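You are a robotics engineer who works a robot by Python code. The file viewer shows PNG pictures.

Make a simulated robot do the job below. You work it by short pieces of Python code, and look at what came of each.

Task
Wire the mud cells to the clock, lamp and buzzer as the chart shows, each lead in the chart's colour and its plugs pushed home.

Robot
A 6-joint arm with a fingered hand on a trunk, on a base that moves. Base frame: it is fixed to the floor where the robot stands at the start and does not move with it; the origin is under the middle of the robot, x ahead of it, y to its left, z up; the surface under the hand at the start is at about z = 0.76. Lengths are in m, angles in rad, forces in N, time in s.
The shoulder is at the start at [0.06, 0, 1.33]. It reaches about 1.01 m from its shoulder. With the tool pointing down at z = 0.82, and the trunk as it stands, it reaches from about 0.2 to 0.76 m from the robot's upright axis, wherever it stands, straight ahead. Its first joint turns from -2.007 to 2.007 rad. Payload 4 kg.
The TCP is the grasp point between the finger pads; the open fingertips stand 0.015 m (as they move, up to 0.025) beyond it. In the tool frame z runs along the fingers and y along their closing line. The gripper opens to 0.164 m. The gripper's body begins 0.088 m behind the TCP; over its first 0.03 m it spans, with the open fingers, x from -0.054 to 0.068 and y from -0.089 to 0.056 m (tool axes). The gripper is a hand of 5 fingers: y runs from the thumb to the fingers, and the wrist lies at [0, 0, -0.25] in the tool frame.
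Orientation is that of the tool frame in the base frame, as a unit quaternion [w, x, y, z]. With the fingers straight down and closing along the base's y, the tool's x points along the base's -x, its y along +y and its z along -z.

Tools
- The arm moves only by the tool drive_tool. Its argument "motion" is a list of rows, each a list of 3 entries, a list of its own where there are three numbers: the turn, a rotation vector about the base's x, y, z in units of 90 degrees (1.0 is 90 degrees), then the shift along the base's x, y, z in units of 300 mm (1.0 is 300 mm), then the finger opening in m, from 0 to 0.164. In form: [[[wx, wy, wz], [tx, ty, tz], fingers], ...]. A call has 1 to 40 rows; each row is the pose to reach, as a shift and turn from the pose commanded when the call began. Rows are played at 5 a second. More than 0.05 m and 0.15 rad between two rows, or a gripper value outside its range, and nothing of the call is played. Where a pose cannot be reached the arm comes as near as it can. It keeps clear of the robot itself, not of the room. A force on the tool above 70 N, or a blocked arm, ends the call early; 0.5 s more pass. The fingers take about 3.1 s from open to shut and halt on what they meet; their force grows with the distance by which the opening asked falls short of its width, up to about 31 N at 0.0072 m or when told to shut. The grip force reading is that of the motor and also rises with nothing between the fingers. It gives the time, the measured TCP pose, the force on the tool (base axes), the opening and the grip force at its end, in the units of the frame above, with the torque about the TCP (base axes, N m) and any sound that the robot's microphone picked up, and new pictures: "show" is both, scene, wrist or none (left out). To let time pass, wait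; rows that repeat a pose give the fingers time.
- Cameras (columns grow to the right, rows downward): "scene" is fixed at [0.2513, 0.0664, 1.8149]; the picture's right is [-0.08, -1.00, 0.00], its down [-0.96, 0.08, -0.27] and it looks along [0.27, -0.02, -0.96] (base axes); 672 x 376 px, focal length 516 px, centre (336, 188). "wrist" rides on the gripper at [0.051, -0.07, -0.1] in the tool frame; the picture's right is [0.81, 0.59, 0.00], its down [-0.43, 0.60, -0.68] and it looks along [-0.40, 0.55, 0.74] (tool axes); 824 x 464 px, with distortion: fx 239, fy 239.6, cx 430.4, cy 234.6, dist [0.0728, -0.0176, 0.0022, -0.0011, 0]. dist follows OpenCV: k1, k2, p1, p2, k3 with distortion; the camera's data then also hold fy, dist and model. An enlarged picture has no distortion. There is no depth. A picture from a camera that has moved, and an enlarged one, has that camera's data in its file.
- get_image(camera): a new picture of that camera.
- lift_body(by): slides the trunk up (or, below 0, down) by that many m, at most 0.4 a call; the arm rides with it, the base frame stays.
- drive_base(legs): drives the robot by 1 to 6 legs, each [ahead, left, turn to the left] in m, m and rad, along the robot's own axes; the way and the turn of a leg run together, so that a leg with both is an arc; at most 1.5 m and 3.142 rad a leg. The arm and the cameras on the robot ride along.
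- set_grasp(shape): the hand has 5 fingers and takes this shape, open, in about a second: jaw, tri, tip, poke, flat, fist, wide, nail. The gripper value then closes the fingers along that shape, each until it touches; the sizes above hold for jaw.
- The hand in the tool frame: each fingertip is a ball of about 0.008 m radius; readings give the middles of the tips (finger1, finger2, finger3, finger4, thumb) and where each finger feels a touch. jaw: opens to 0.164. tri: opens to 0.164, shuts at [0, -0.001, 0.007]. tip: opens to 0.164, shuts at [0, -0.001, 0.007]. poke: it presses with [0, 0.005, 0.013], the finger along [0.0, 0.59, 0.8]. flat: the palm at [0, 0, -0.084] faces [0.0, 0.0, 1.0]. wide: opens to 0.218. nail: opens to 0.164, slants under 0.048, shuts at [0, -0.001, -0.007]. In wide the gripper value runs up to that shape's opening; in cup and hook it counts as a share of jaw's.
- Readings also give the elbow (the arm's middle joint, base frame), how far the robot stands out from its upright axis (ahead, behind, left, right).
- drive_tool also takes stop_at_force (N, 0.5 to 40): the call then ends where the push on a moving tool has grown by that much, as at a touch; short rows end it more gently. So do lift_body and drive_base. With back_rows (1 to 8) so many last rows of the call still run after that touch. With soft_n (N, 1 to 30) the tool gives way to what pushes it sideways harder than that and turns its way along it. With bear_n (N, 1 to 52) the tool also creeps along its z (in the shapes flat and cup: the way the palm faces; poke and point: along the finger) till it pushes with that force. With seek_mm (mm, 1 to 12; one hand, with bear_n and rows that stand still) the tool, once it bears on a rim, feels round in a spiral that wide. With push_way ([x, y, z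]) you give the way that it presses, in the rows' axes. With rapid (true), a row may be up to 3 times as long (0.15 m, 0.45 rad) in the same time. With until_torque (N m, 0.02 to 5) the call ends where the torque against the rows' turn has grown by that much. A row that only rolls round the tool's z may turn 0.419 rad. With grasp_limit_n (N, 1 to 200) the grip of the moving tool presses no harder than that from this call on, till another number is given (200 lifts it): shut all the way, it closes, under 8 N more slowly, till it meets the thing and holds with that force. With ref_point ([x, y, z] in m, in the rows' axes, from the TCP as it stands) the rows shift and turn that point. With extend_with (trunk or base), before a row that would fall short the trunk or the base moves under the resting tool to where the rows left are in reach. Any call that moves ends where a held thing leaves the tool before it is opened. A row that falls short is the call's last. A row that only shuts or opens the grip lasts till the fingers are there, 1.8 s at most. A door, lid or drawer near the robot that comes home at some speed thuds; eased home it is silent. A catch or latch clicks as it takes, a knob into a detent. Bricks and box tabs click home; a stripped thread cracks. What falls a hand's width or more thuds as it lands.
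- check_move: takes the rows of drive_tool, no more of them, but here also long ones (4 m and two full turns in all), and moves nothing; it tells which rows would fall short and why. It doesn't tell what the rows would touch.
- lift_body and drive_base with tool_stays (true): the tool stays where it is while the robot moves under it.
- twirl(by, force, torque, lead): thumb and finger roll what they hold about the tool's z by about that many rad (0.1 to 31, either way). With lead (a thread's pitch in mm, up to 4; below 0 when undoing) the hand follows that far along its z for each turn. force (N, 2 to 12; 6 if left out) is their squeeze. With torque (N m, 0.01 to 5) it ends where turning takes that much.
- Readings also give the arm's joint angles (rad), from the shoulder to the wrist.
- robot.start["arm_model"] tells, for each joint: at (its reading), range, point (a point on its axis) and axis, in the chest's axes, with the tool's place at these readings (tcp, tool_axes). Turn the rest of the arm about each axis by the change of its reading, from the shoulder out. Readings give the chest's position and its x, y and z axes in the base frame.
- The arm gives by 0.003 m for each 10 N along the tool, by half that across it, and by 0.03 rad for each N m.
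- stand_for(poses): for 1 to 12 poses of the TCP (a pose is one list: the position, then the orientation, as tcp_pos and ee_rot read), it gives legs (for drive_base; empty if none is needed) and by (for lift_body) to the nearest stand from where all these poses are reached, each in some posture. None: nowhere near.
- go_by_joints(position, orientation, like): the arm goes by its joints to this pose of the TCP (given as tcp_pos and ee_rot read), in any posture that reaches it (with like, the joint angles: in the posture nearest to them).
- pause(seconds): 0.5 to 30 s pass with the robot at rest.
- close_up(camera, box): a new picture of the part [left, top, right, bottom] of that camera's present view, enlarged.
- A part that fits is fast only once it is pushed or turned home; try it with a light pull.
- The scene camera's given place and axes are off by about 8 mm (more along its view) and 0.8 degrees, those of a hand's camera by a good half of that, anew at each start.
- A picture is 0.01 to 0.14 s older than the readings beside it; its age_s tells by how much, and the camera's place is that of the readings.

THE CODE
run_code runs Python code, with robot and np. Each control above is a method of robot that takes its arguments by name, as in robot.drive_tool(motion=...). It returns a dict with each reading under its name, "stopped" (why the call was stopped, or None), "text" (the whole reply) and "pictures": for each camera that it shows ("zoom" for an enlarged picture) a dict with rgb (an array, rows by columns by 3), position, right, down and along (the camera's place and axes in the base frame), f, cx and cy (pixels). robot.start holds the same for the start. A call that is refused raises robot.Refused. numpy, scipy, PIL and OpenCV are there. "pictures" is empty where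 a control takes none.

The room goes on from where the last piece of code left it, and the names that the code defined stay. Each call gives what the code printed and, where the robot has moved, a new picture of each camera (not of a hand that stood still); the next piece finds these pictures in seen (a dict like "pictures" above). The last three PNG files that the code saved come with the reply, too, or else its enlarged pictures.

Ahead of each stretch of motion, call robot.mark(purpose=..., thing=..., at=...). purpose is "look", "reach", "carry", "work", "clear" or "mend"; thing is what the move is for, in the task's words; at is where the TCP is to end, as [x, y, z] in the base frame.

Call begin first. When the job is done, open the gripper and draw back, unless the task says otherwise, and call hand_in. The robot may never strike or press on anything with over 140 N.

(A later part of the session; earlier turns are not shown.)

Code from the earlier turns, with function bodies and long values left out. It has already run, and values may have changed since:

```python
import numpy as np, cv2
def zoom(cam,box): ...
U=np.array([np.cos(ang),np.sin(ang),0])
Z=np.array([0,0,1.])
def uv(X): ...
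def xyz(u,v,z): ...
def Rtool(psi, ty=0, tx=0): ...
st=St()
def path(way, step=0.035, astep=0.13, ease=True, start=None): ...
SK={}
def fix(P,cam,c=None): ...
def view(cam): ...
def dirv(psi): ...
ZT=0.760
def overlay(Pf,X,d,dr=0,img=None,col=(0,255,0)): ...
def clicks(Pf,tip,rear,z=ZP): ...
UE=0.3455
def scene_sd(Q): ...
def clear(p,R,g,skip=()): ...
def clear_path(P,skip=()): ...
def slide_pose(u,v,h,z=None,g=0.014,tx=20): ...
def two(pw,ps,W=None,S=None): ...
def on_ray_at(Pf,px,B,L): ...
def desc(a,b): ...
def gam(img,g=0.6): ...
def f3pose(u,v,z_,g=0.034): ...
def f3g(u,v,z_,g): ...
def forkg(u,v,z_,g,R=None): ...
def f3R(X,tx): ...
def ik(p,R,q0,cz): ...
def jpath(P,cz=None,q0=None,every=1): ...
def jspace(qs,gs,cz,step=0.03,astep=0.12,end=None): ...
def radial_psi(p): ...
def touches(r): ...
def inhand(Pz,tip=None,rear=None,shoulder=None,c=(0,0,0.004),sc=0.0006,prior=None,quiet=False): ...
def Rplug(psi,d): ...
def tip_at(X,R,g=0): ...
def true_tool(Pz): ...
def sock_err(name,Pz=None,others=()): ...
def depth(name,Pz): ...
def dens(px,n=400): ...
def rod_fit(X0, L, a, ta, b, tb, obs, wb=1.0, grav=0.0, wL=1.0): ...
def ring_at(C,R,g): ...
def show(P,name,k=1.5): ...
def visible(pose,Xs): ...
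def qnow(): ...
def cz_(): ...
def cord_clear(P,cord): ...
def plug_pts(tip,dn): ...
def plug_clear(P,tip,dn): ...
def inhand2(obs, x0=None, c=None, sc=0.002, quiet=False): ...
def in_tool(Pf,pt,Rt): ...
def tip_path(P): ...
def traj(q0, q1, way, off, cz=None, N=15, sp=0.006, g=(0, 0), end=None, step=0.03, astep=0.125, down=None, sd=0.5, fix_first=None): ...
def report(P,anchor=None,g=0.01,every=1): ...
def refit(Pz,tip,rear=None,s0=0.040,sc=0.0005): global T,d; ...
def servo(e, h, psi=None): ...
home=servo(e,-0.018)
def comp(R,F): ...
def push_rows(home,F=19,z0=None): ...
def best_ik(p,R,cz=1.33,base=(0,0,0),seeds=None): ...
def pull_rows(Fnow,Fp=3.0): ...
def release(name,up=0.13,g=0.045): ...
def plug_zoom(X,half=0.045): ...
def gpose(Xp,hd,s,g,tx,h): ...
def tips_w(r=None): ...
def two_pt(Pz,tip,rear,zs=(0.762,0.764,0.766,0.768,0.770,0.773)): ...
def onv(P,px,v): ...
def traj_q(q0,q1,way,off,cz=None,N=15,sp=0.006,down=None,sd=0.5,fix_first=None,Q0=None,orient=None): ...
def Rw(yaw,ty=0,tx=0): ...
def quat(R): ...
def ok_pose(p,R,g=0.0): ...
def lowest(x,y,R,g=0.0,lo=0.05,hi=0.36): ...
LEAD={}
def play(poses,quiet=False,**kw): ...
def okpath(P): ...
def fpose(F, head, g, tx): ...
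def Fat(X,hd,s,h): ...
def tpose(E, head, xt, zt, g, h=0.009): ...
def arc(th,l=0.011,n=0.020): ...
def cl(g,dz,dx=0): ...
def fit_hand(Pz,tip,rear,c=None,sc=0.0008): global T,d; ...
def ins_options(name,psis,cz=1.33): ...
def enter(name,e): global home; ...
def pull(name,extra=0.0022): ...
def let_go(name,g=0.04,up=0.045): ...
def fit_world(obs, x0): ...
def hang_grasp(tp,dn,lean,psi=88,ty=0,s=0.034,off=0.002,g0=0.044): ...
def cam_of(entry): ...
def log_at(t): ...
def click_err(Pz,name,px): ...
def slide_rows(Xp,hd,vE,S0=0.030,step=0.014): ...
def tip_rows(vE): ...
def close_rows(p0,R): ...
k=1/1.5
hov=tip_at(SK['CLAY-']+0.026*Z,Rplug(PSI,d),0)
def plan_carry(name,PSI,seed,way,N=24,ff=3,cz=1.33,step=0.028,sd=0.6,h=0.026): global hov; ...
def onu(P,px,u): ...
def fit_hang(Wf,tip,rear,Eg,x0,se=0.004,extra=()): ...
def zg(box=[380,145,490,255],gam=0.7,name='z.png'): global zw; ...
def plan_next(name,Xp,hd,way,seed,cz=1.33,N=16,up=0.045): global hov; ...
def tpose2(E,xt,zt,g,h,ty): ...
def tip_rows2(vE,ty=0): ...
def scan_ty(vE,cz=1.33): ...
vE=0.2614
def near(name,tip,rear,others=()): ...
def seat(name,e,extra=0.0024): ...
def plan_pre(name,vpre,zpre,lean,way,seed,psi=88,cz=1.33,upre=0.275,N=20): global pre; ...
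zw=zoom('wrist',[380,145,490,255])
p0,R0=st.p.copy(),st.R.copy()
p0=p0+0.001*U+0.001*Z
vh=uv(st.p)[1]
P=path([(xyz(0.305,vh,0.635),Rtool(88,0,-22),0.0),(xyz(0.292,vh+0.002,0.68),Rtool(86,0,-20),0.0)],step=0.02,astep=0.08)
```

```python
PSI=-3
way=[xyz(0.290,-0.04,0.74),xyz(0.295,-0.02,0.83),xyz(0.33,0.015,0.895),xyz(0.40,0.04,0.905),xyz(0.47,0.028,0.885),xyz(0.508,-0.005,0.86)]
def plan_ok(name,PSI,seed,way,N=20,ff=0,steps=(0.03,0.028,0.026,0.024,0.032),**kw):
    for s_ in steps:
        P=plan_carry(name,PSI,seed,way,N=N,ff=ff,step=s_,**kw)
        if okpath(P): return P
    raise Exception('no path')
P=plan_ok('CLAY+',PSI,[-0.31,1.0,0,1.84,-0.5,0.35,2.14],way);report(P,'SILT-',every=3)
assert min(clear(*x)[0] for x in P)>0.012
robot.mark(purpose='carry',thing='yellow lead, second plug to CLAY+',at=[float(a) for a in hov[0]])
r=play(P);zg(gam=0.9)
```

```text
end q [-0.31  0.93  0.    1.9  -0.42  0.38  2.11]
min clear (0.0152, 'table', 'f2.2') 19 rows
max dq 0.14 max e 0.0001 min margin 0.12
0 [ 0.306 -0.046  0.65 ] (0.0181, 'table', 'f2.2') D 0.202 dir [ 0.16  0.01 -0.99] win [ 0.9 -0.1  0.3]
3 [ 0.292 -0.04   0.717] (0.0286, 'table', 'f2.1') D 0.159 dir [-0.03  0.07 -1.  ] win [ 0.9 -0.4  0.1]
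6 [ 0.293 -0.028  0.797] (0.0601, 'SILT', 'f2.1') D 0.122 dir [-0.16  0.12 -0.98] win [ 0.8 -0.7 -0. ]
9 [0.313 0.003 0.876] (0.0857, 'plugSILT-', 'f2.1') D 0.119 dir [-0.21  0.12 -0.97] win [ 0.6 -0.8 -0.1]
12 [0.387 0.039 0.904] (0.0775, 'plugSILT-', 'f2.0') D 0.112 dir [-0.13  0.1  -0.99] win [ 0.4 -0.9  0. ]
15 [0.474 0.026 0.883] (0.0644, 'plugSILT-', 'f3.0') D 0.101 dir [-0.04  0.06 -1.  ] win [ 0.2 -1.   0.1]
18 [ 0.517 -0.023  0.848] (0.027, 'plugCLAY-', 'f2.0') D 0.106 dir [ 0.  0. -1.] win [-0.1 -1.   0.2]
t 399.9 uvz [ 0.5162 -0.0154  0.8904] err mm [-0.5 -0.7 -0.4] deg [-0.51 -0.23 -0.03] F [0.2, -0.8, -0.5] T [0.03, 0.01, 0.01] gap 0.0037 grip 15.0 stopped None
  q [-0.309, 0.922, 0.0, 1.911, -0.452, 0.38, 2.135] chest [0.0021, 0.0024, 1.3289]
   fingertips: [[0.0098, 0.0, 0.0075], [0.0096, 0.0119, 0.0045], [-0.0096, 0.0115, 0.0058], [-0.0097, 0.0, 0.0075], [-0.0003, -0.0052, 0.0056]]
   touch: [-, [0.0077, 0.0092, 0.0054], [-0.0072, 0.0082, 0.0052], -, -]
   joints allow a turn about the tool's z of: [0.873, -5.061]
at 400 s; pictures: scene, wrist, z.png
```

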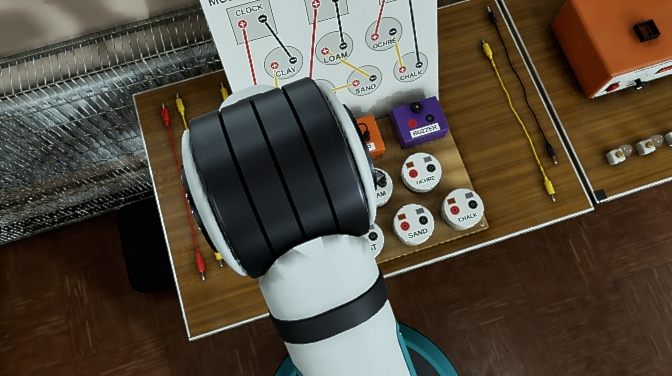

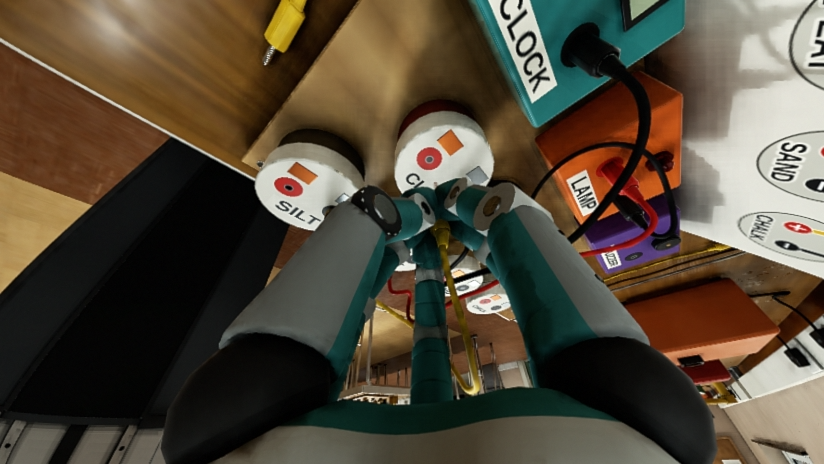

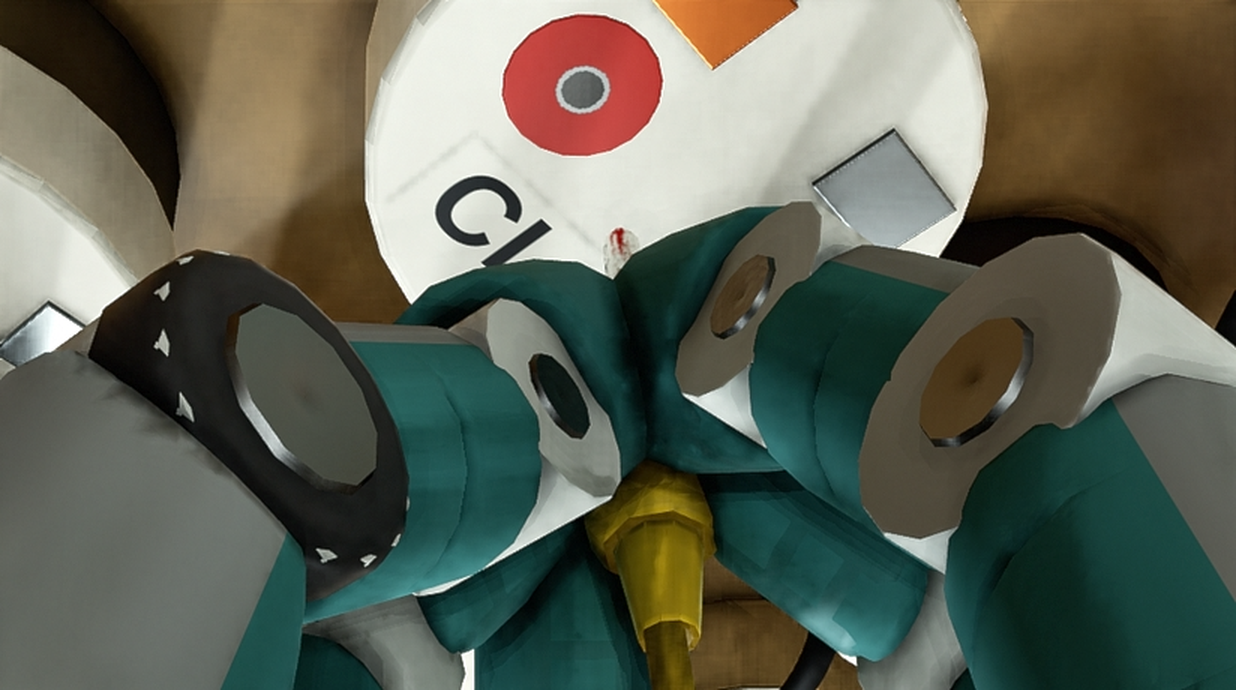

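```python
fit_hand(zw,(619*k,229*k),(670*k,630*k),c=[0,0.007,0.005],sc=0.001)
e=sock_err('CLAY+',others=['SILT+'])
x=servo(e,0.005,PSI);print(clear(*x));P=path([x],step=0.012);assert okpath(P)
r=play(P);zg(gam=0.9)
```

```text
T [0.0017 0.0024 0.0442] d [ 0.019 -0.13   0.991] tilt 7.6 sd [0.0004 0.0005 0.001  0.008  0.0107] cost 0.6
 s of fingers [0.0359, 0.0404, 0.0395, 0.0363, 0.0373] world dir [ 0.   -0.04 -1.  ]
CLAY+ d(uv) mm [-1.   1.6] R 9.45 q 1.0 | SILT+ d(uv) mm [-1.  2.] R 9.41 q 1.0 | 
tip - socket mm [ 1.19 -1.59 25.28] seen dir [ 0.0096 -0.0336 -0.9994]
(0.0224, 'plugCLAY-', 'f2.0')
t 400.8 uvz [ 0.5166 -0.0144  0.8706] err mm [ 0.5 -0.2 -0.1] deg [-0.33 -0.27 -0.04] F [0.1, 0.9, -0.3] T [-0.01, 0.0, -0.01] gap 0.0037 grip 15.0 stopped None
  q [-0.295, 0.967, 0.0, 1.894, -0.412, 0.337, 2.086] chest [0.0023, 0.0022, 1.3289]
   fingertips: [[0.0098, 0.0, 0.0075], [0.0096, 0.0119, 0.0045], [-0.0096, 0.0115, 0.0058], [-0.0097, 0.0, 0.0075], [-0.0003, -0.0052, 0.0056]]
   touch: [-, [0.0076, 0.0088, 0.0053], [-0.0069, 0.0094, 0.0051], -, -]
   joints allow a turn about the tool's z of: [0.873, -5.061]
at 401 s; pictures: scene, wrist, z.png
```

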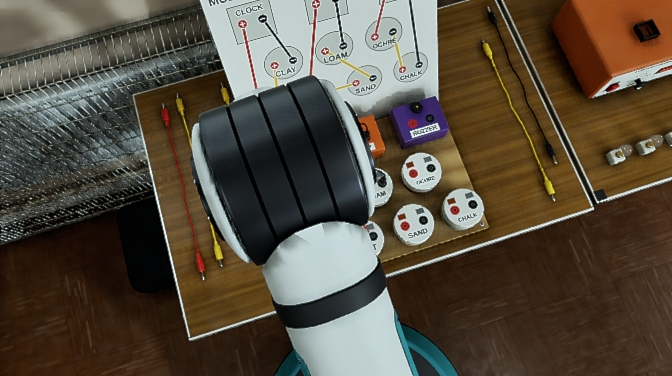

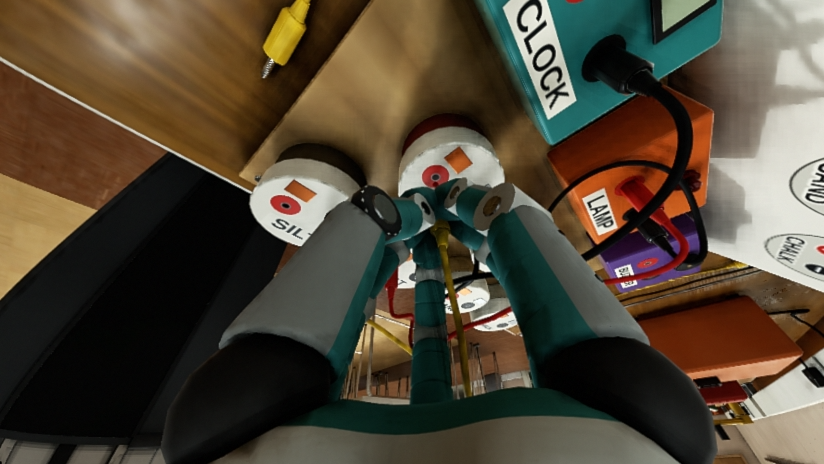

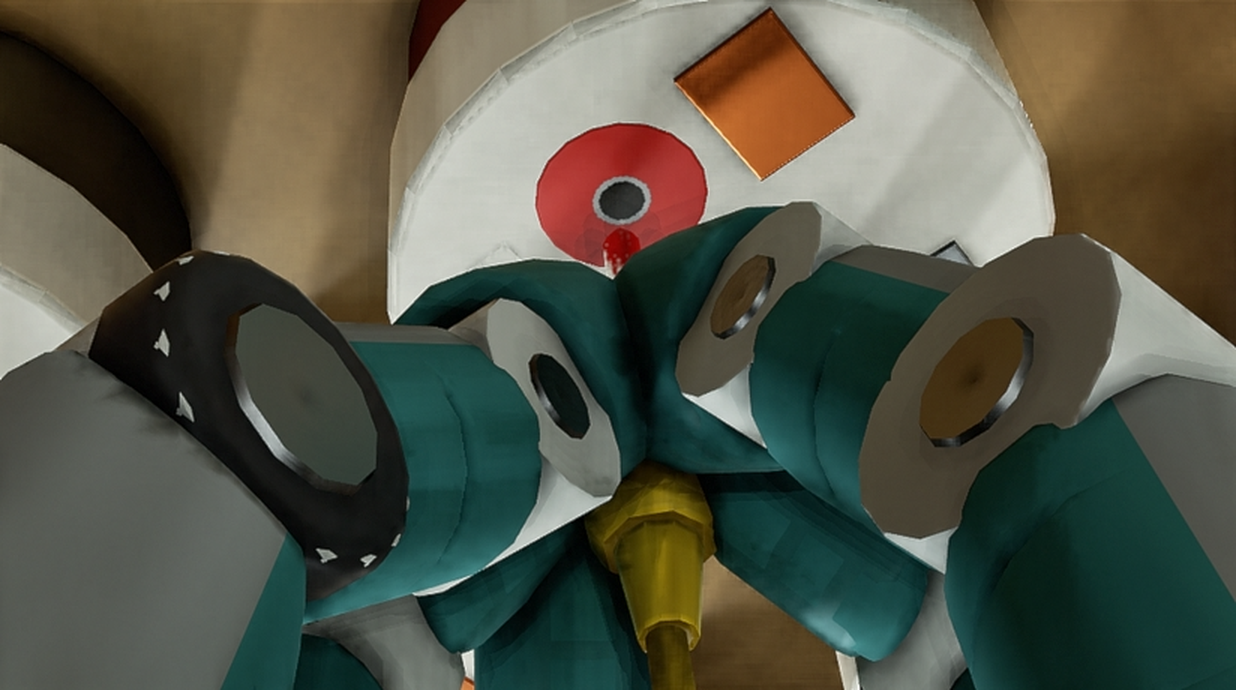

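```python
refit(zw,(620*k,229*k),s0=0.038)
e=click_err(zw,'CLAY+',(622*k,200*k))
r,left=enter('CLAY+',e)
if left<0.0115:
    r=play(push_rows(home,19),stop_at_force=24,grasp_limit_n=28);depth('CLAY+',view('wrist'))
zg(gam=0.9)
```

```text
T [0.0018 0.0024 0.0442] d [ 0.022 -0.129  0.991] tilt 7.5 moved mm [0.1 0.1 0. ] cost 0.0
tip - socket mm [-0.29  1.16  6.43] socket vs map [-1.7 -0.6  0. ]
t 402.7 uvz [ 0.5154 -0.015   0.8582] err mm [-0.9  0.2 -0. ] deg [-0.21 -0.37 -0.04] F [0.1, 0.8, -1.8] T [0.03, -0.02, 0.01] gap 0.0037 grip 15.5 stopped stopped in row 7: the force on the tool changed by as much as was asked; the commanded pose now lies on the row's line, as far along as the tool got
  q [-0.293, 1.002, 0.0, 1.876, -0.429, 0.319, 2.103] chest [0.0026, 0.0023, 1.3288]
   fingertips: [[0.0098, 0.0, 0.0075], [0.0106, 0.0114, 0.0047], [-0.0096, 0.0115, 0.0058], [-0.0097, 0.0, 0.0075], [-0.0003, -0.0052, 0.0056]]
   touch: [-, [0.007, 0.0086, 0.0046], [-0.0068, 0.0089, 0.005], -, -]
   joints allow a turn about the tool's z of: [0.873, -5.061]
   stopped in row 7: the force on the tool changed by as much as was asked; the commanded pose now lies on the row's line, as far along as the tool got
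left to home mm 11.9
at 403 s; pictures: scene, wrist, z.png
```

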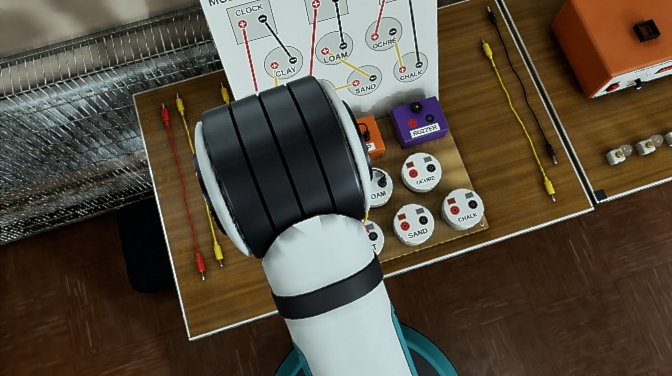

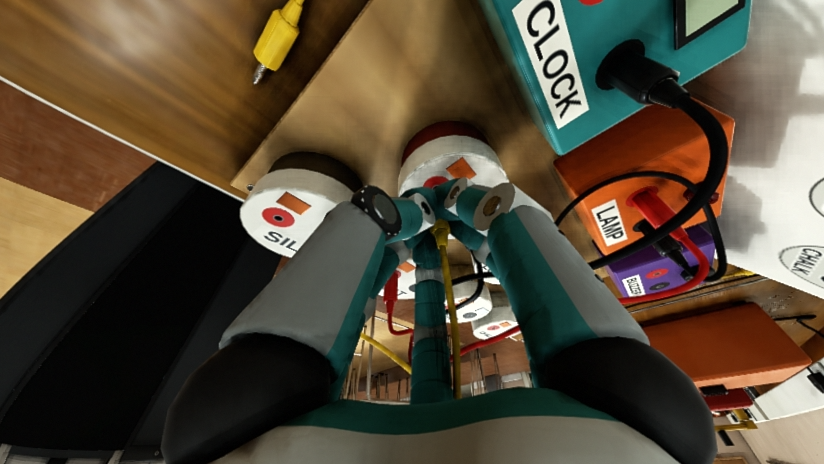

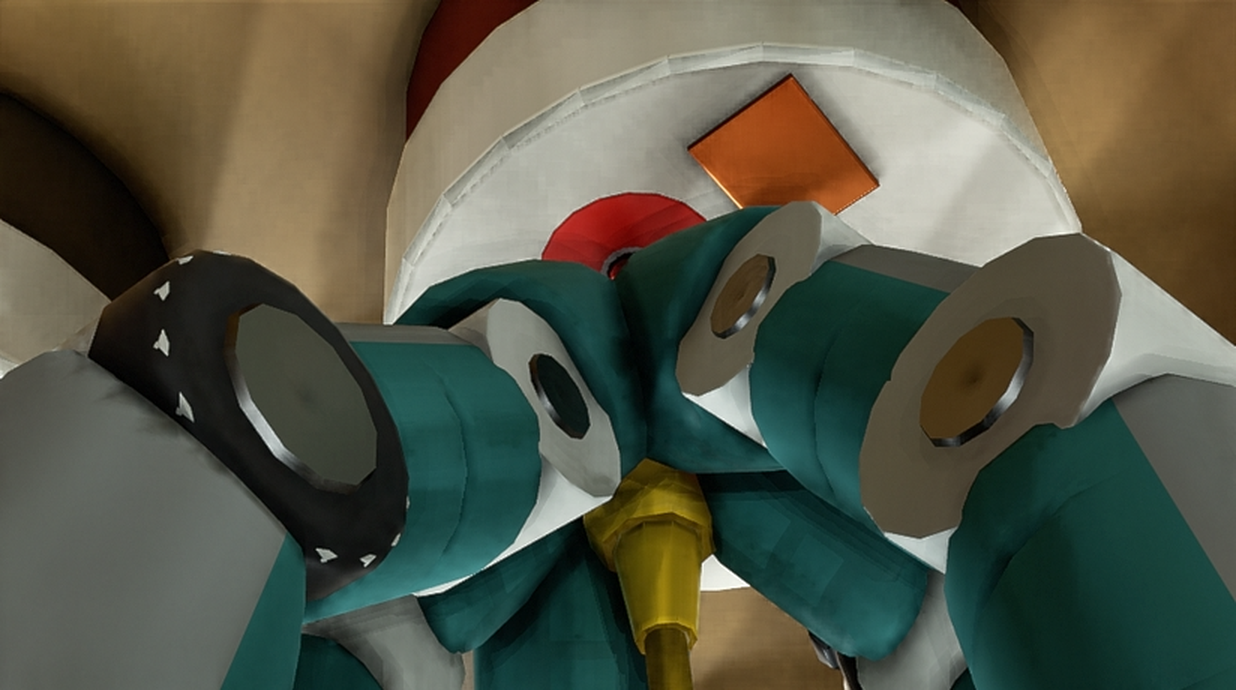

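```python
r=play(push_rows(home,19),stop_at_force=24,grasp_limit_n=28);depth('CLAY+',view('wrist'))
zg(gam=0.9)
```

```text
t 405.0 uvz [ 0.5168 -0.0145  0.8459] err mm [0.4 1.3 5.2] deg [-0.2  -0.49 -0.03] F [-0.4, 1.9, 16.8] T [-0.04, 0.03, -0.01] gap 0.0041 grip 28.0 stopped None
  q [-0.293, 1.035, 0.0, 1.852, -0.445, 0.311, 2.119] chest [0.0007, 0.0021, 1.3296]
   fingertips: [[0.0067, -0.0013, 0.0064], [0.011, 0.011, 0.0043], [-0.0097, 0.0112, 0.0041], [-0.0093, 0.001, 0.0065], [0.0, -0.0041, 0.0058]]
   touch: [[0.0049, 0.0009, 0.0056], [0.0049, 0.0093, 0.0041], [-0.0067, 0.0081, 0.0046], -, [-0.0001, -0.0013, 0.0054]]
   joints allow a turn about the tool's z of: [0.873, -5.061]
   heard: snap
tip - socket (model) mm [  0.3   2.2 -19.1]
at 405 s; pictures: scene, wrist, z.png
```

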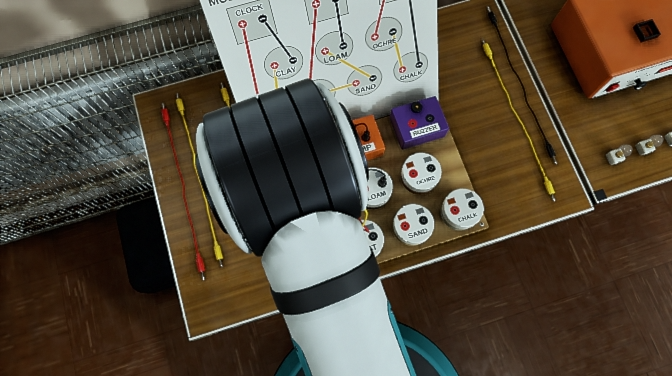

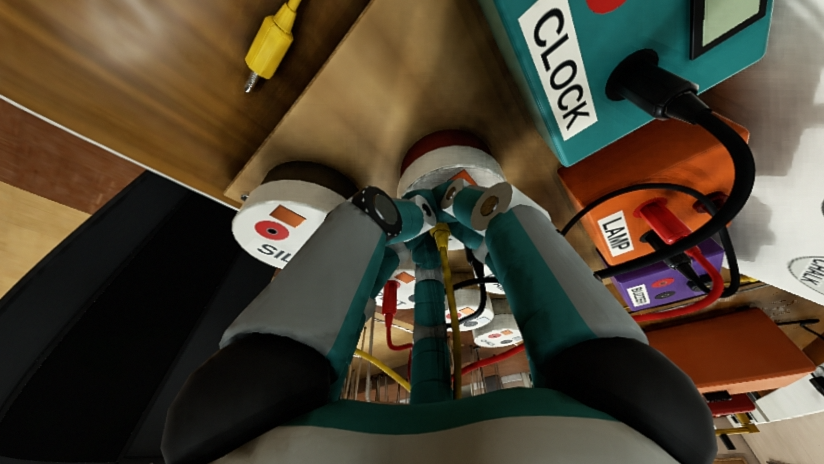

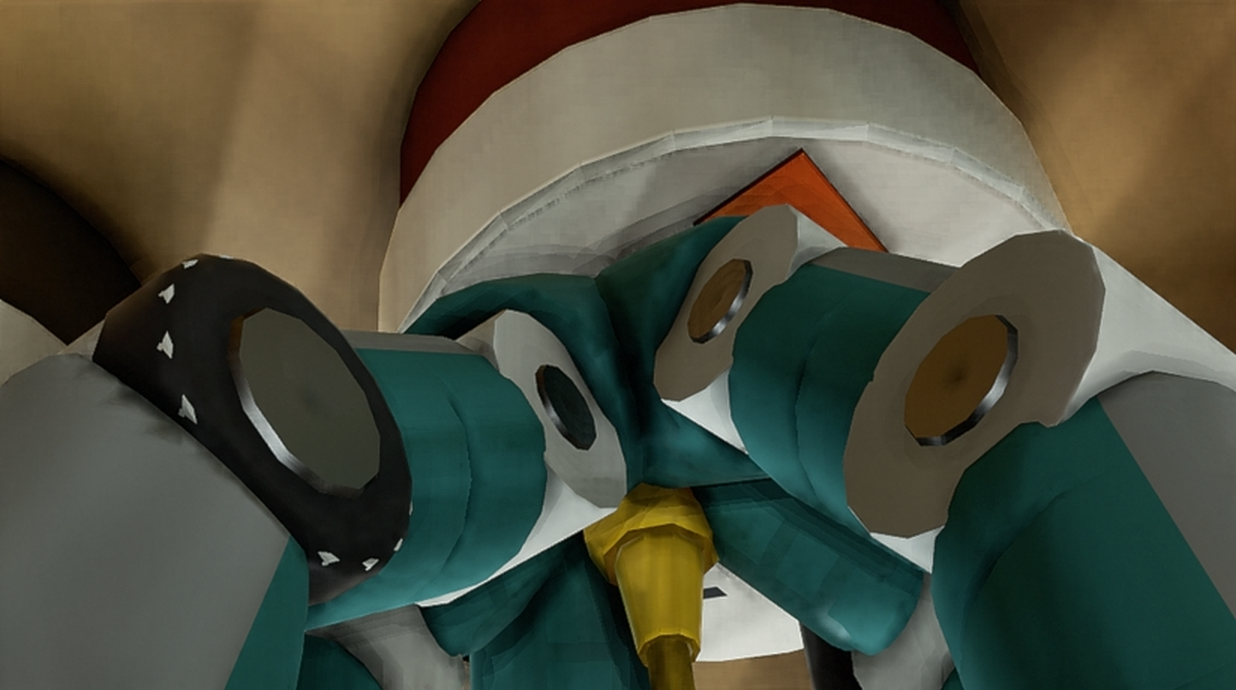

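```python
r=pull('CLAY+',0.0018)
X_,h_=LEAD['R1'];zp=plug_zoom(X_-0.03*dirv(h_),0.06);show(overlay(fix(zp,'scene'),X_,dirv(h_)),'o.png',1.5)
```

```text
t 405.7 uvz [ 0.5159 -0.0147  0.8473] err mm [-0.3  0.3 -1.1] deg [-0.1  -0.37 -0.15] F [1.1, 3.1, -1.9] T [0.08, 0.03, -0.01] gap 0.0042 grip 27.9 stopped None
  q [-0.293, 1.028, 0.0, 1.859, -0.44, 0.311, 2.114] chest [0.0023, 0.0028, 1.3292]
   fingertips: [[0.0067, -0.0013, 0.0064], [0.0105, 0.01, 0.0043], [-0.0097, 0.0112, 0.0041], [-0.0093, 0.001, 0.0065], [0.0, -0.0041, 0.0058]]
   touch: [[0.0041, 0.0012, 0.0068], [0.0068, 0.0078, 0.0038], [-0.0068, 0.0088, 0.0033], -, -]
   joints allow a turn about the tool's z of: [0.873, -5.061]
tip - socket (model) mm [ -1.8   0.5 -18.9]
at 406 s; pictures: scene, wrist, o.png
```

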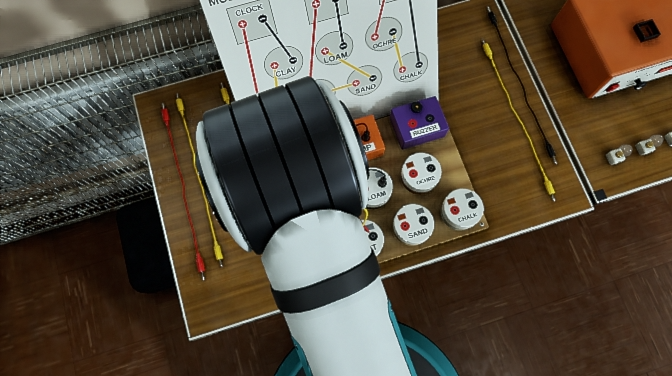

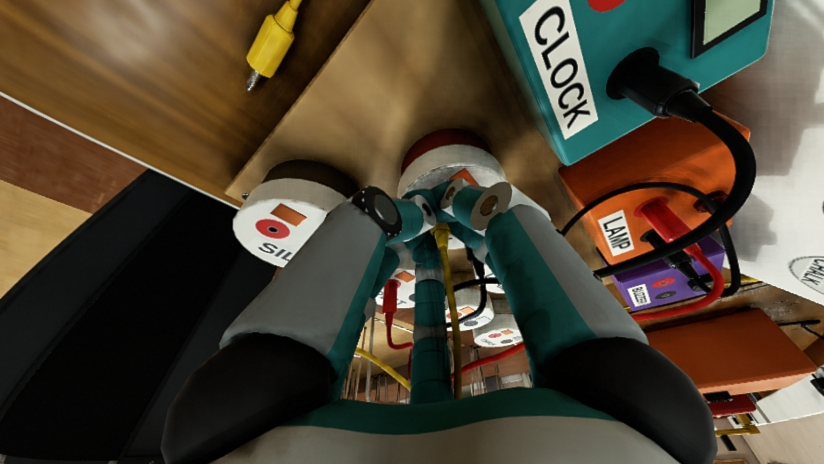

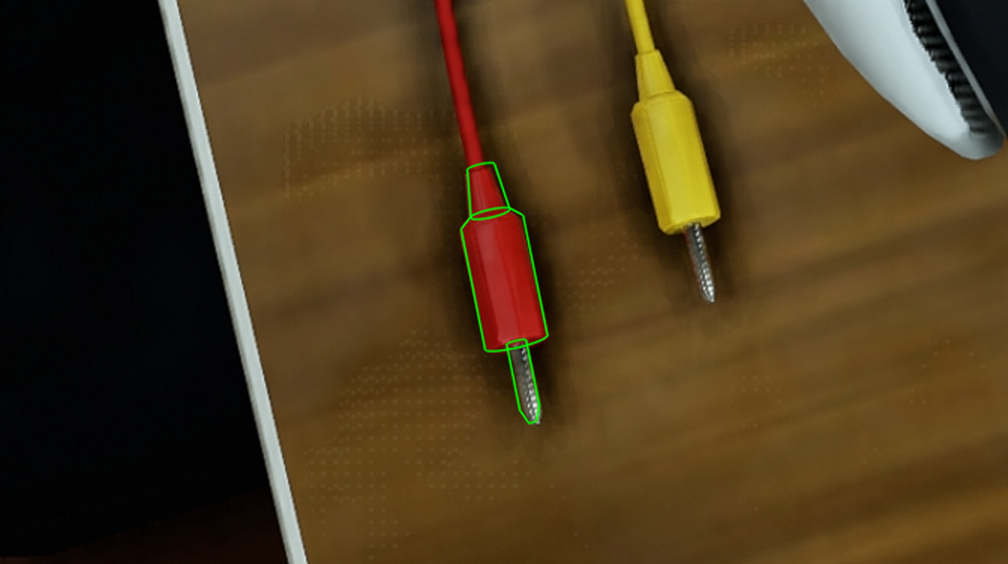

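```python
Sf=fix(zp,'scene');Xp,hd=clicks(Sf,(537*k,424*k),(480*k,166*k),z=ZT+0.006);hd%=360
LEAD['Y2']=clicks(Sf,(712*k,302*k),(647*k,54*k),z=ZT+0.006);LEAD['Y2']=(LEAD['Y2'][0],LEAD['Y2'][1]%360)
P=plan_next('CLAY+',Xp,hd,[xyz(0.512,0.0,0.945),xyz(0.50,0.11,0.94),xyz(0.495,0.21,0.885)],[-0.6,1.3,0,1.4,0.3,0.8,0.3])
clear_path(P[3:]);jpath(P,every=0);assert okpath(P)
robot.mark(purpose='clear',thing='plug in CLAY+',at=[float(a) for a in P[3][0]])
r=play(P[:6],quiet=True);show(view('wrist'),'w.png',1.0)
robot.mark(purpose='reach',thing='red lead for OCHRE+ to BUZZER+',at=[float(a) for a in hov[0]])
r=play(P[6:])
zw=zoom('wrist',[340,110,520,270]);Wf=fix(zw,'wrist');show(overlay(Wf,Xp,dirv(hd)),'o.png',1.5)
show(zoom('scene',[250,100,490,290]),'b.png',1.5)
```

```text
tip [0.4496 0.2306 0.766 ] heading 178.7 len 0.0559
tip [0.4631 0.1899 0.766 ] heading -179.7 len 0.0549
hover q [-0.65  1.37  0.    1.25  0.22  0.92  0.27]
min clearance (0.0205, 'table', 'f2.0', 14) of 15 rows
max dq 0.16 max e 0.0002 min margin 0.49
t 412.3 uvz [0.4932 0.2295 0.8052] err mm [-1.3 -0.4  1.4] deg [ 0.07 -0.11 -0.08] F [0.2, -0.6, -0.2] T [0.04, 0.02, 0.02] gap 0.0319 grip 0.0 stopped None
  q [-0.648, 1.353, 0.0, 1.274, 0.223, 0.902, 0.272] chest [0.002, 0.0037, 1.3301]
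   fingertips: [[0.0227, -0.008, 0.0075], [0.0156, 0.0201, 0.0069], [-0.014, 0.0189, 0.0072], [-0.0227, -0.0081, 0.0068], [0.0001, -0.0239, 0.007]]
   joints allow a turn about the tool's z of: [2.618, -3.142]
at 413 s; pictures: scene, wrist, w.png, o.png, b.png
```

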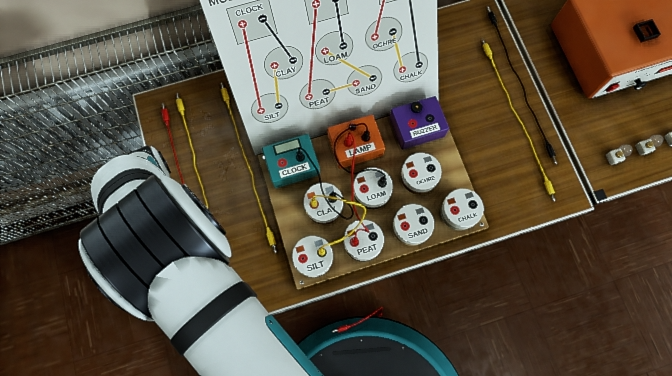

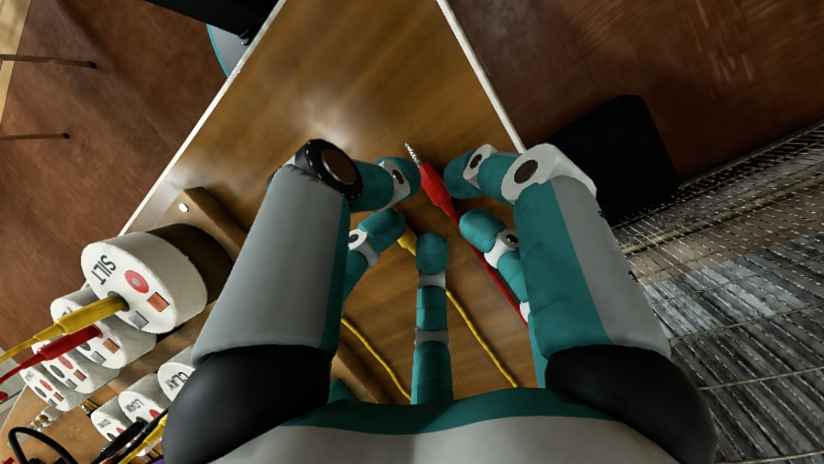

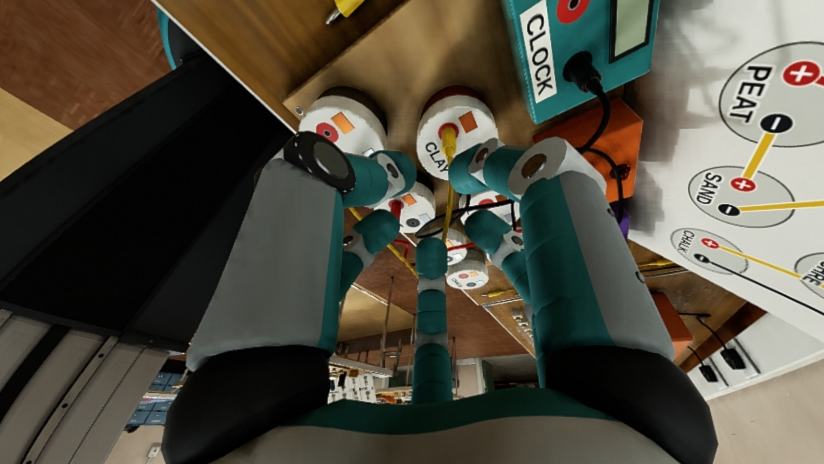

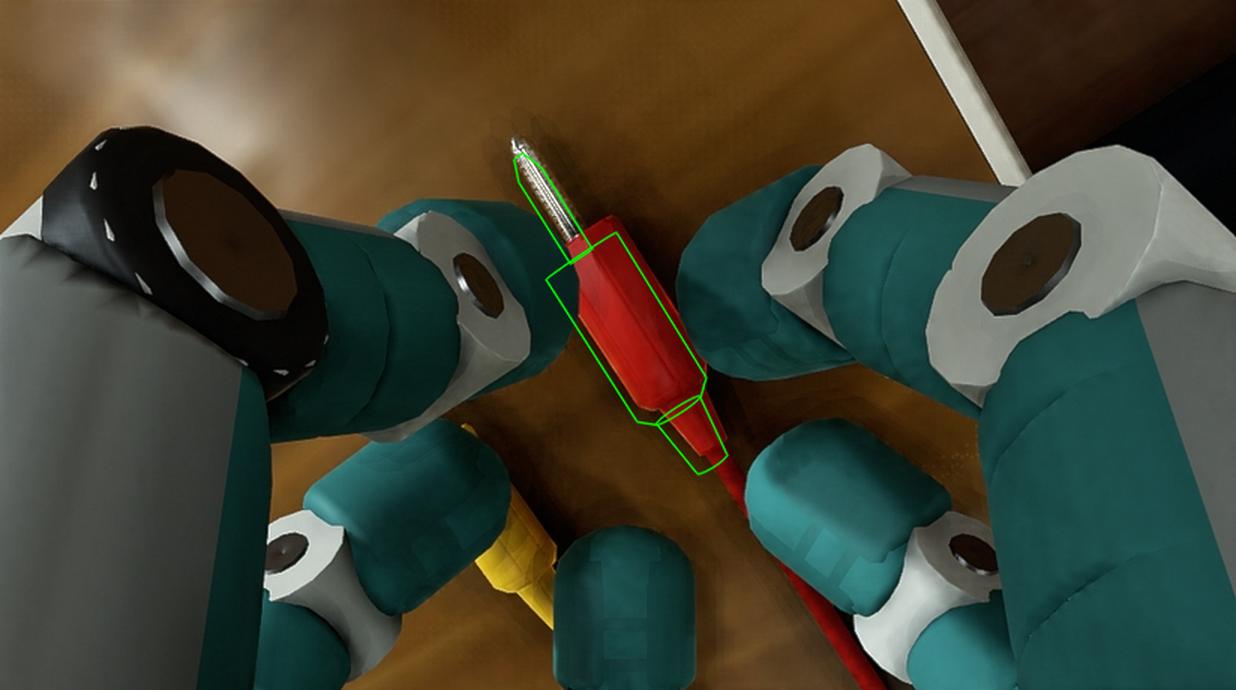

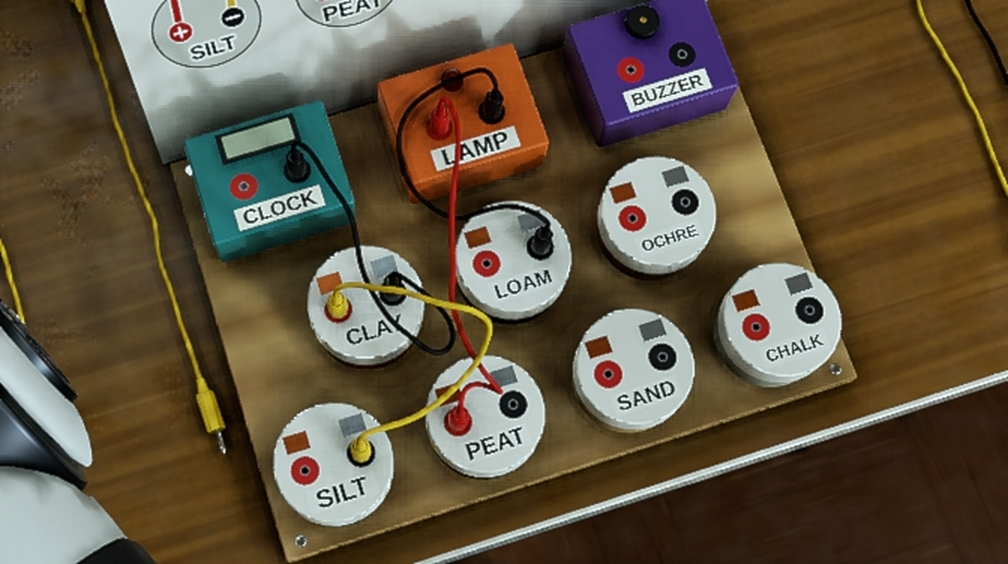

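```python
def do_slide(tip,rear,what,dv=None):
    global Xp,hd,vE,zw,Wf
    Xw,hw=clicks(Wf,(tip[0]*k,tip[1]*k),(rear[0]*k,rear[1]*k),z=ZT+0.006);hw%=360
    pt,Rt=true_tool(zw);dlt=st.p-pt;print('cmd - pic',(uv(dlt)*1e3).round(1))
    Xp=Xw+0.5*np.r_[dlt[:2],0];hd=hw;vE=uv(Xp)[1]+(np.sin(np.radians(hd))*(uv(Xp)[0]-UE)*0.5 if dv is None else dv)
    P=slide_rows(Xp,hd,vE,S0=0.031,step=0.016);jpath(P,every=0);print(min(clear(*x) for x in P[:3]));assert okpath(P)
    robot.mark(purpose='work',thing=what+', slide its plug to the table edge',at=[float(a) for a in P[-1][0]])
    r=play(P,stop_at_force=12);print(tips_w())
    zw=zoom('wrist',[340,110,520,270]);Wf=fix(zw,'wrist');Xe=xyz(UE-0.030,vE,ZT+0.006);show(overlay(Wf,Xe,dirv(180)),'o.png',1.5)
do_slide((516,137),(715,449),'red lead')
```

```text
tip [0.4472 0.2319 0.766 ] heading 179.2 len 0.0556
cmd - pic [ 1.1 -1.2 -0.8]
max dq 0.07 max e 0.0001 min margin 0.46
(0.0005, 'table', 'f2.0')
t 420.2 uvz [0.3555 0.2311 0.7833] err mm [-0.3 -1.   2.1] deg [-0.07 -0.34  0.06] F [-0.1, 1.0, 0.8] T [-0.01, -0.01, 0.0] gap 0.0185 grip 0.1 stopped None
  q [-0.771, 1.265, 0.0, 1.672, 0.387, 0.614, 0.18] chest [0.0003, 0.0034, 1.3293]
   fingertips: [[0.017, -0.0051, 0.007], [0.0111, 0.0148, 0.0071], [-0.0115, 0.0144, 0.0072], [-0.0157, -0.0051, 0.007], [-0.0003, -0.0182, 0.0065]]
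   joints allow a turn about the tool's z of: [2.793, -3.142]
[[0.348  0.2481 0.779 ]
 [0.366  0.2422 0.7706]
 [0.3656 0.2196 0.7708]
 [0.348  0.2154 0.7791]
 [0.3363 0.2308 0.785 ]]
at 420 s; pictures: scene, wrist, o.png
```

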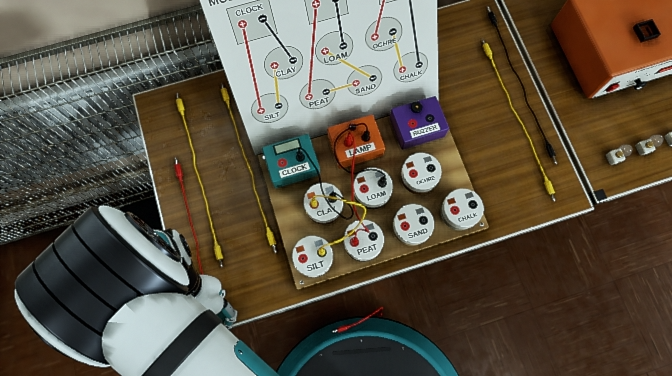

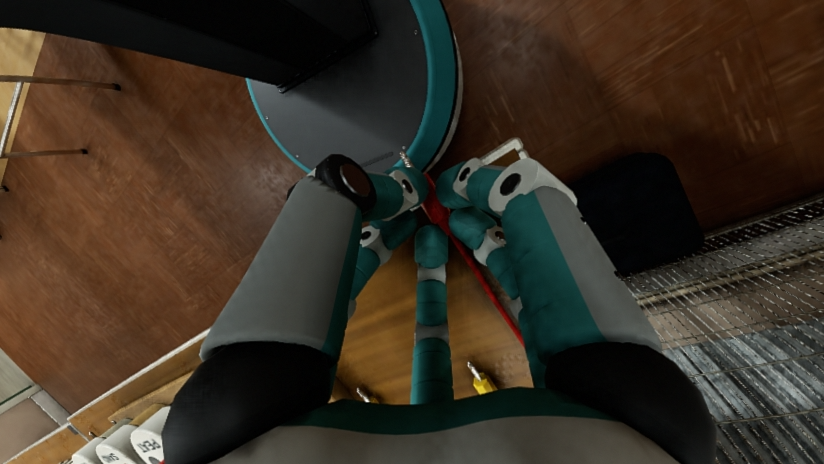

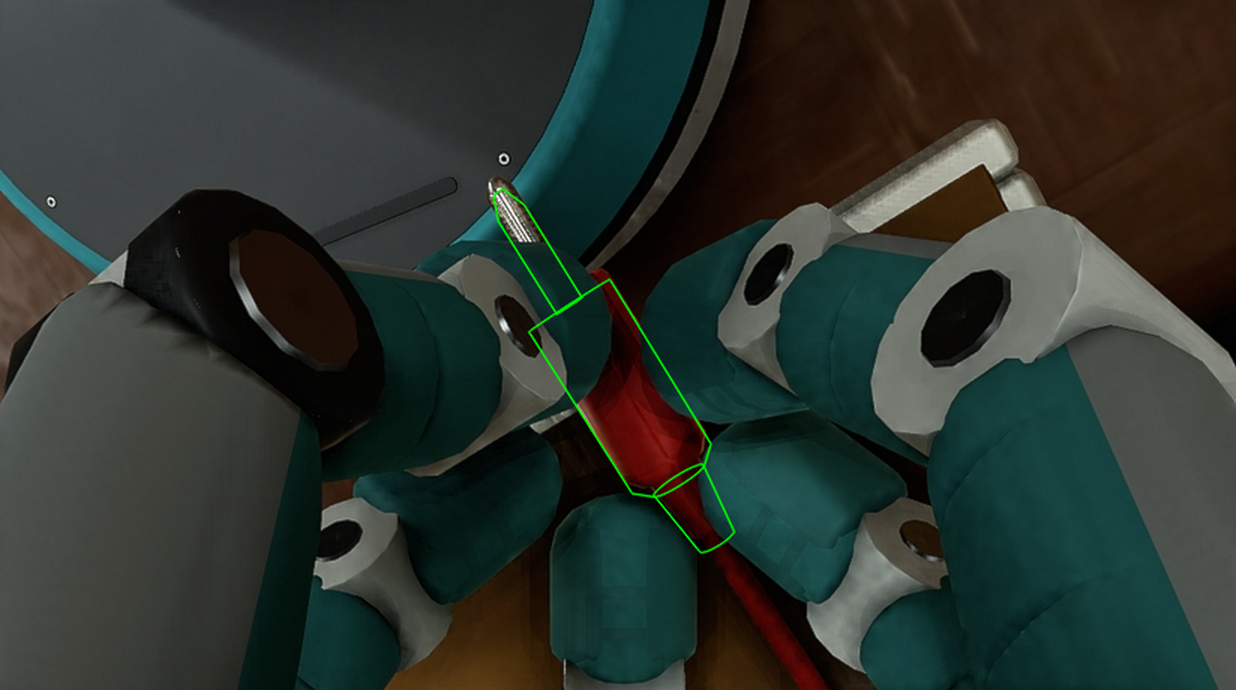

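```python
def do_tip(tip,rear,what,cz=1.33):
    global vE
    Xe,he=clicks(Wf,(tip[0]*k,tip[1]*k),(rear[0]*k,rear[1]*k),z=ZT+0.006)
    pt,Rt=true_tool(zw);dlt=st.p-pt;print('cmd - pic',(uv(dlt)*1e3).round(1))
    vE=uv(Xe)[1]*0.6+0.4*uv(Xe-0.055*dirv(he))[1]+0.5*uv(dlt)[1];C=[]
    for ty in np.arange(-4,4.1,0.4):
        PP=tip_rows2(vE,ty);PP+=close_rows(PP[-1][0],PP[-1][1]);q=qnow();o=[]
        for x in PP: q2,e,_=ik(x[0],x[1],q,cz);o.append(np.abs(q2-q).max()+100*e);q=q2
        C.append((round(max(max(o),0.15)+0.01*abs(ty),3),round(ty,1)))
    C.sort();print(C[:4])
    for c,ty in C[:4]:
        P=tip_rows2(vE,ty)
        if okpath(P+close_rows(P[-1][0],P[-1][1])): break
    else: raise Exception('no tip path')
    print('ty',ty);robot.mark(purpose='reach',thing=what+' plug, tip it up over the edge and grip it',at=[float(a) for a in P[-1][0]])
    r=play(P,stop_at_force=12);print(tips_w());zg(gam=0.9)
st.p=st.p+0.0007*Z
do_tip((496,179),(712,542),'red lead')
```

```text
tip [0.3139 0.2327 0.766 ] heading 178.6 len 0.0564
cmd - pic [ 1.8  0.6 -0. ]
[(np.float64(0.741), np.float64(4.0)), (np.float64(0.763), np.float64(0.4)), (np.float64(0.776), np.float64(3.6)), (np.float64(0.813), np.float64(3.2))]
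ty 4.0
t 423.4 uvz [0.3477 0.233  0.7762] err mm [ 0.6  0.2 -0.1] deg [-0.16  1.76 -0.04] F [0.2, 0.3, 2.0] T [0.03, 0.01, 0.04] gap 0.0297 grip 0.0 stopped None
  q [-0.958, 1.173, 0.0, 1.943, -0.483, 0.086, 1.215] chest [0.0015, 0.0042, 1.3292]
   fingertips: [[0.0217, -0.0069, 0.006], [0.0131, 0.0177, 0.0074], [-0.0129, 0.0179, 0.0073], [-0.021, -0.0068, 0.0064], [-0.0001, -0.0221, 0.006]]
   touch: [-, [0.0158, 0.0134, 0.0158], -, -, [0.0, -0.0177, 0.012]]
   joints allow a turn about the tool's z of: [1.92, -4.189]
[[0.3407 0.2543 0.7689]
 [0.3653 0.2456 0.7678]
 [0.3655 0.2197 0.7696]
 [0.3408 0.2116 0.7713]
 [0.3255 0.2325 0.7705]]
at 424 s; pictures: scene, wrist, z.png
```

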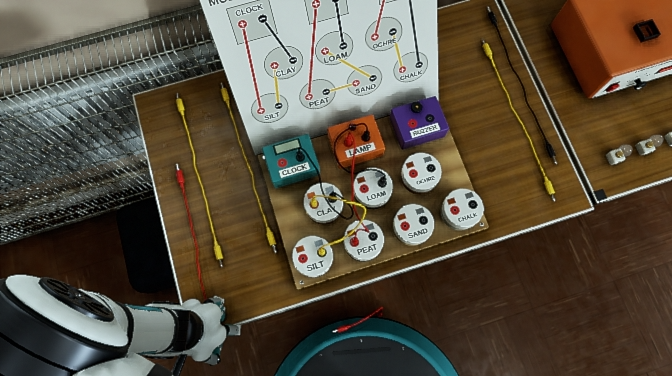

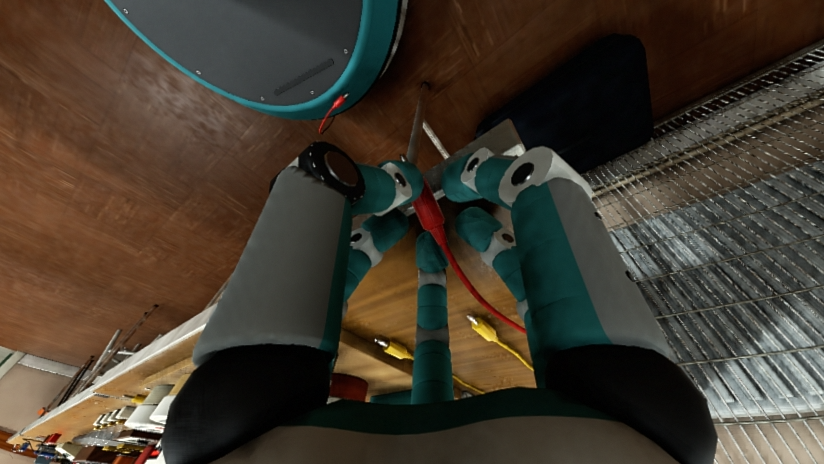

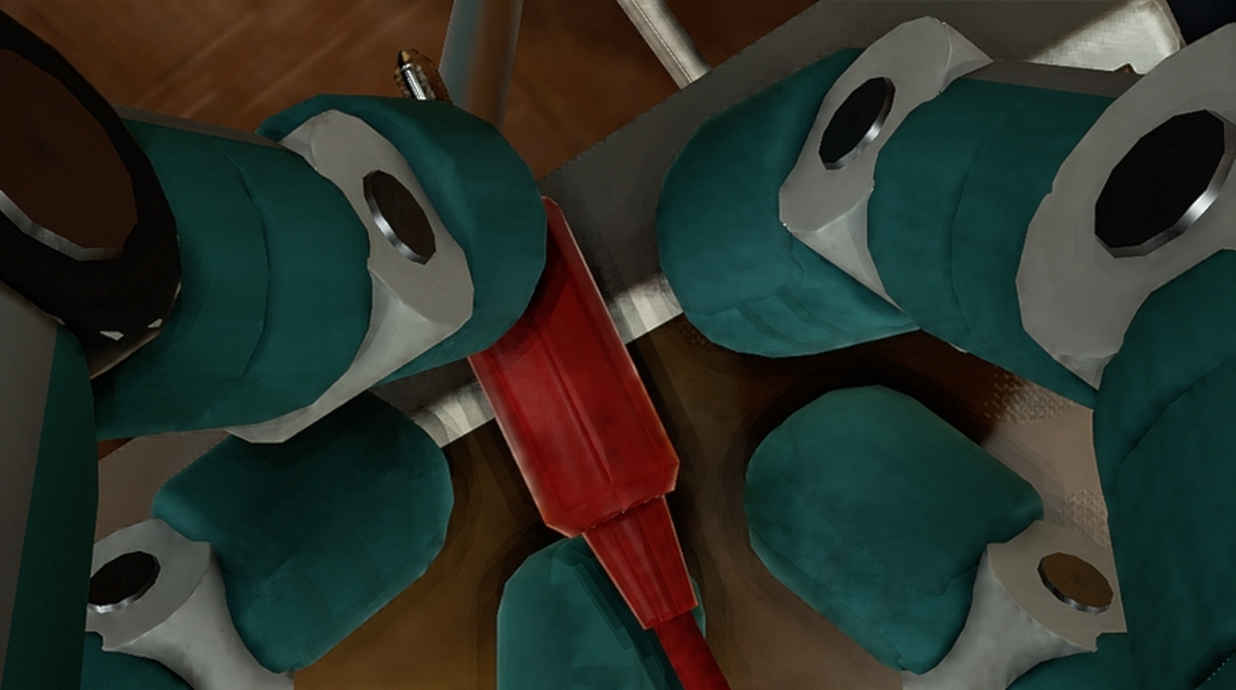

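```python
P=close_rows(st.p.copy(),st.R.copy());assert okpath(P)
r=play(P,grasp_limit_n=15);print(tips_w());view('wrist');zg(gam=0.9)
```

```text
t 425.4 uvz [0.3431 0.2338 0.7793] err mm [1.8 1.2 0.2] deg [-0.23  1.67 -0.2 ] F [0.7, 0.8, 0.3] T [0.02, -0.09, -0.01] gap 0.0226 grip 10.8 stopped None
  q [-0.967, 1.162, 0.0, 1.96, -0.525, 0.08, 1.267] chest [0.0017, 0.0044, 1.3292]
   fingertips: [[0.0109, -0.0036, 0.0021], [0.007, 0.0088, 0.0011], [-0.007, 0.0081, 0.0037], [-0.0107, -0.0034, 0.0019], [0.0001, -0.0127, 0.0036]]
   touch: [[0.0054, -0.0028, 0.0029], [0.0044, 0.0052, 0.0023], [-0.003, 0.0045, 0.0034], [-0.0062, -0.0026, 0.0028], [-0.0004, -0.0083, 0.0053]]
   joints allow a turn about the tool's z of: [1.92, -4.363]
[[0.3395 0.2445 0.7765]
 [0.3519 0.2406 0.7776]
 [0.3512 0.2265 0.776 ]
 [0.3397 0.223  0.7782]
 [0.3304 0.2336 0.7758]]
at 426 s; pictures: scene, wrist, z.png
```

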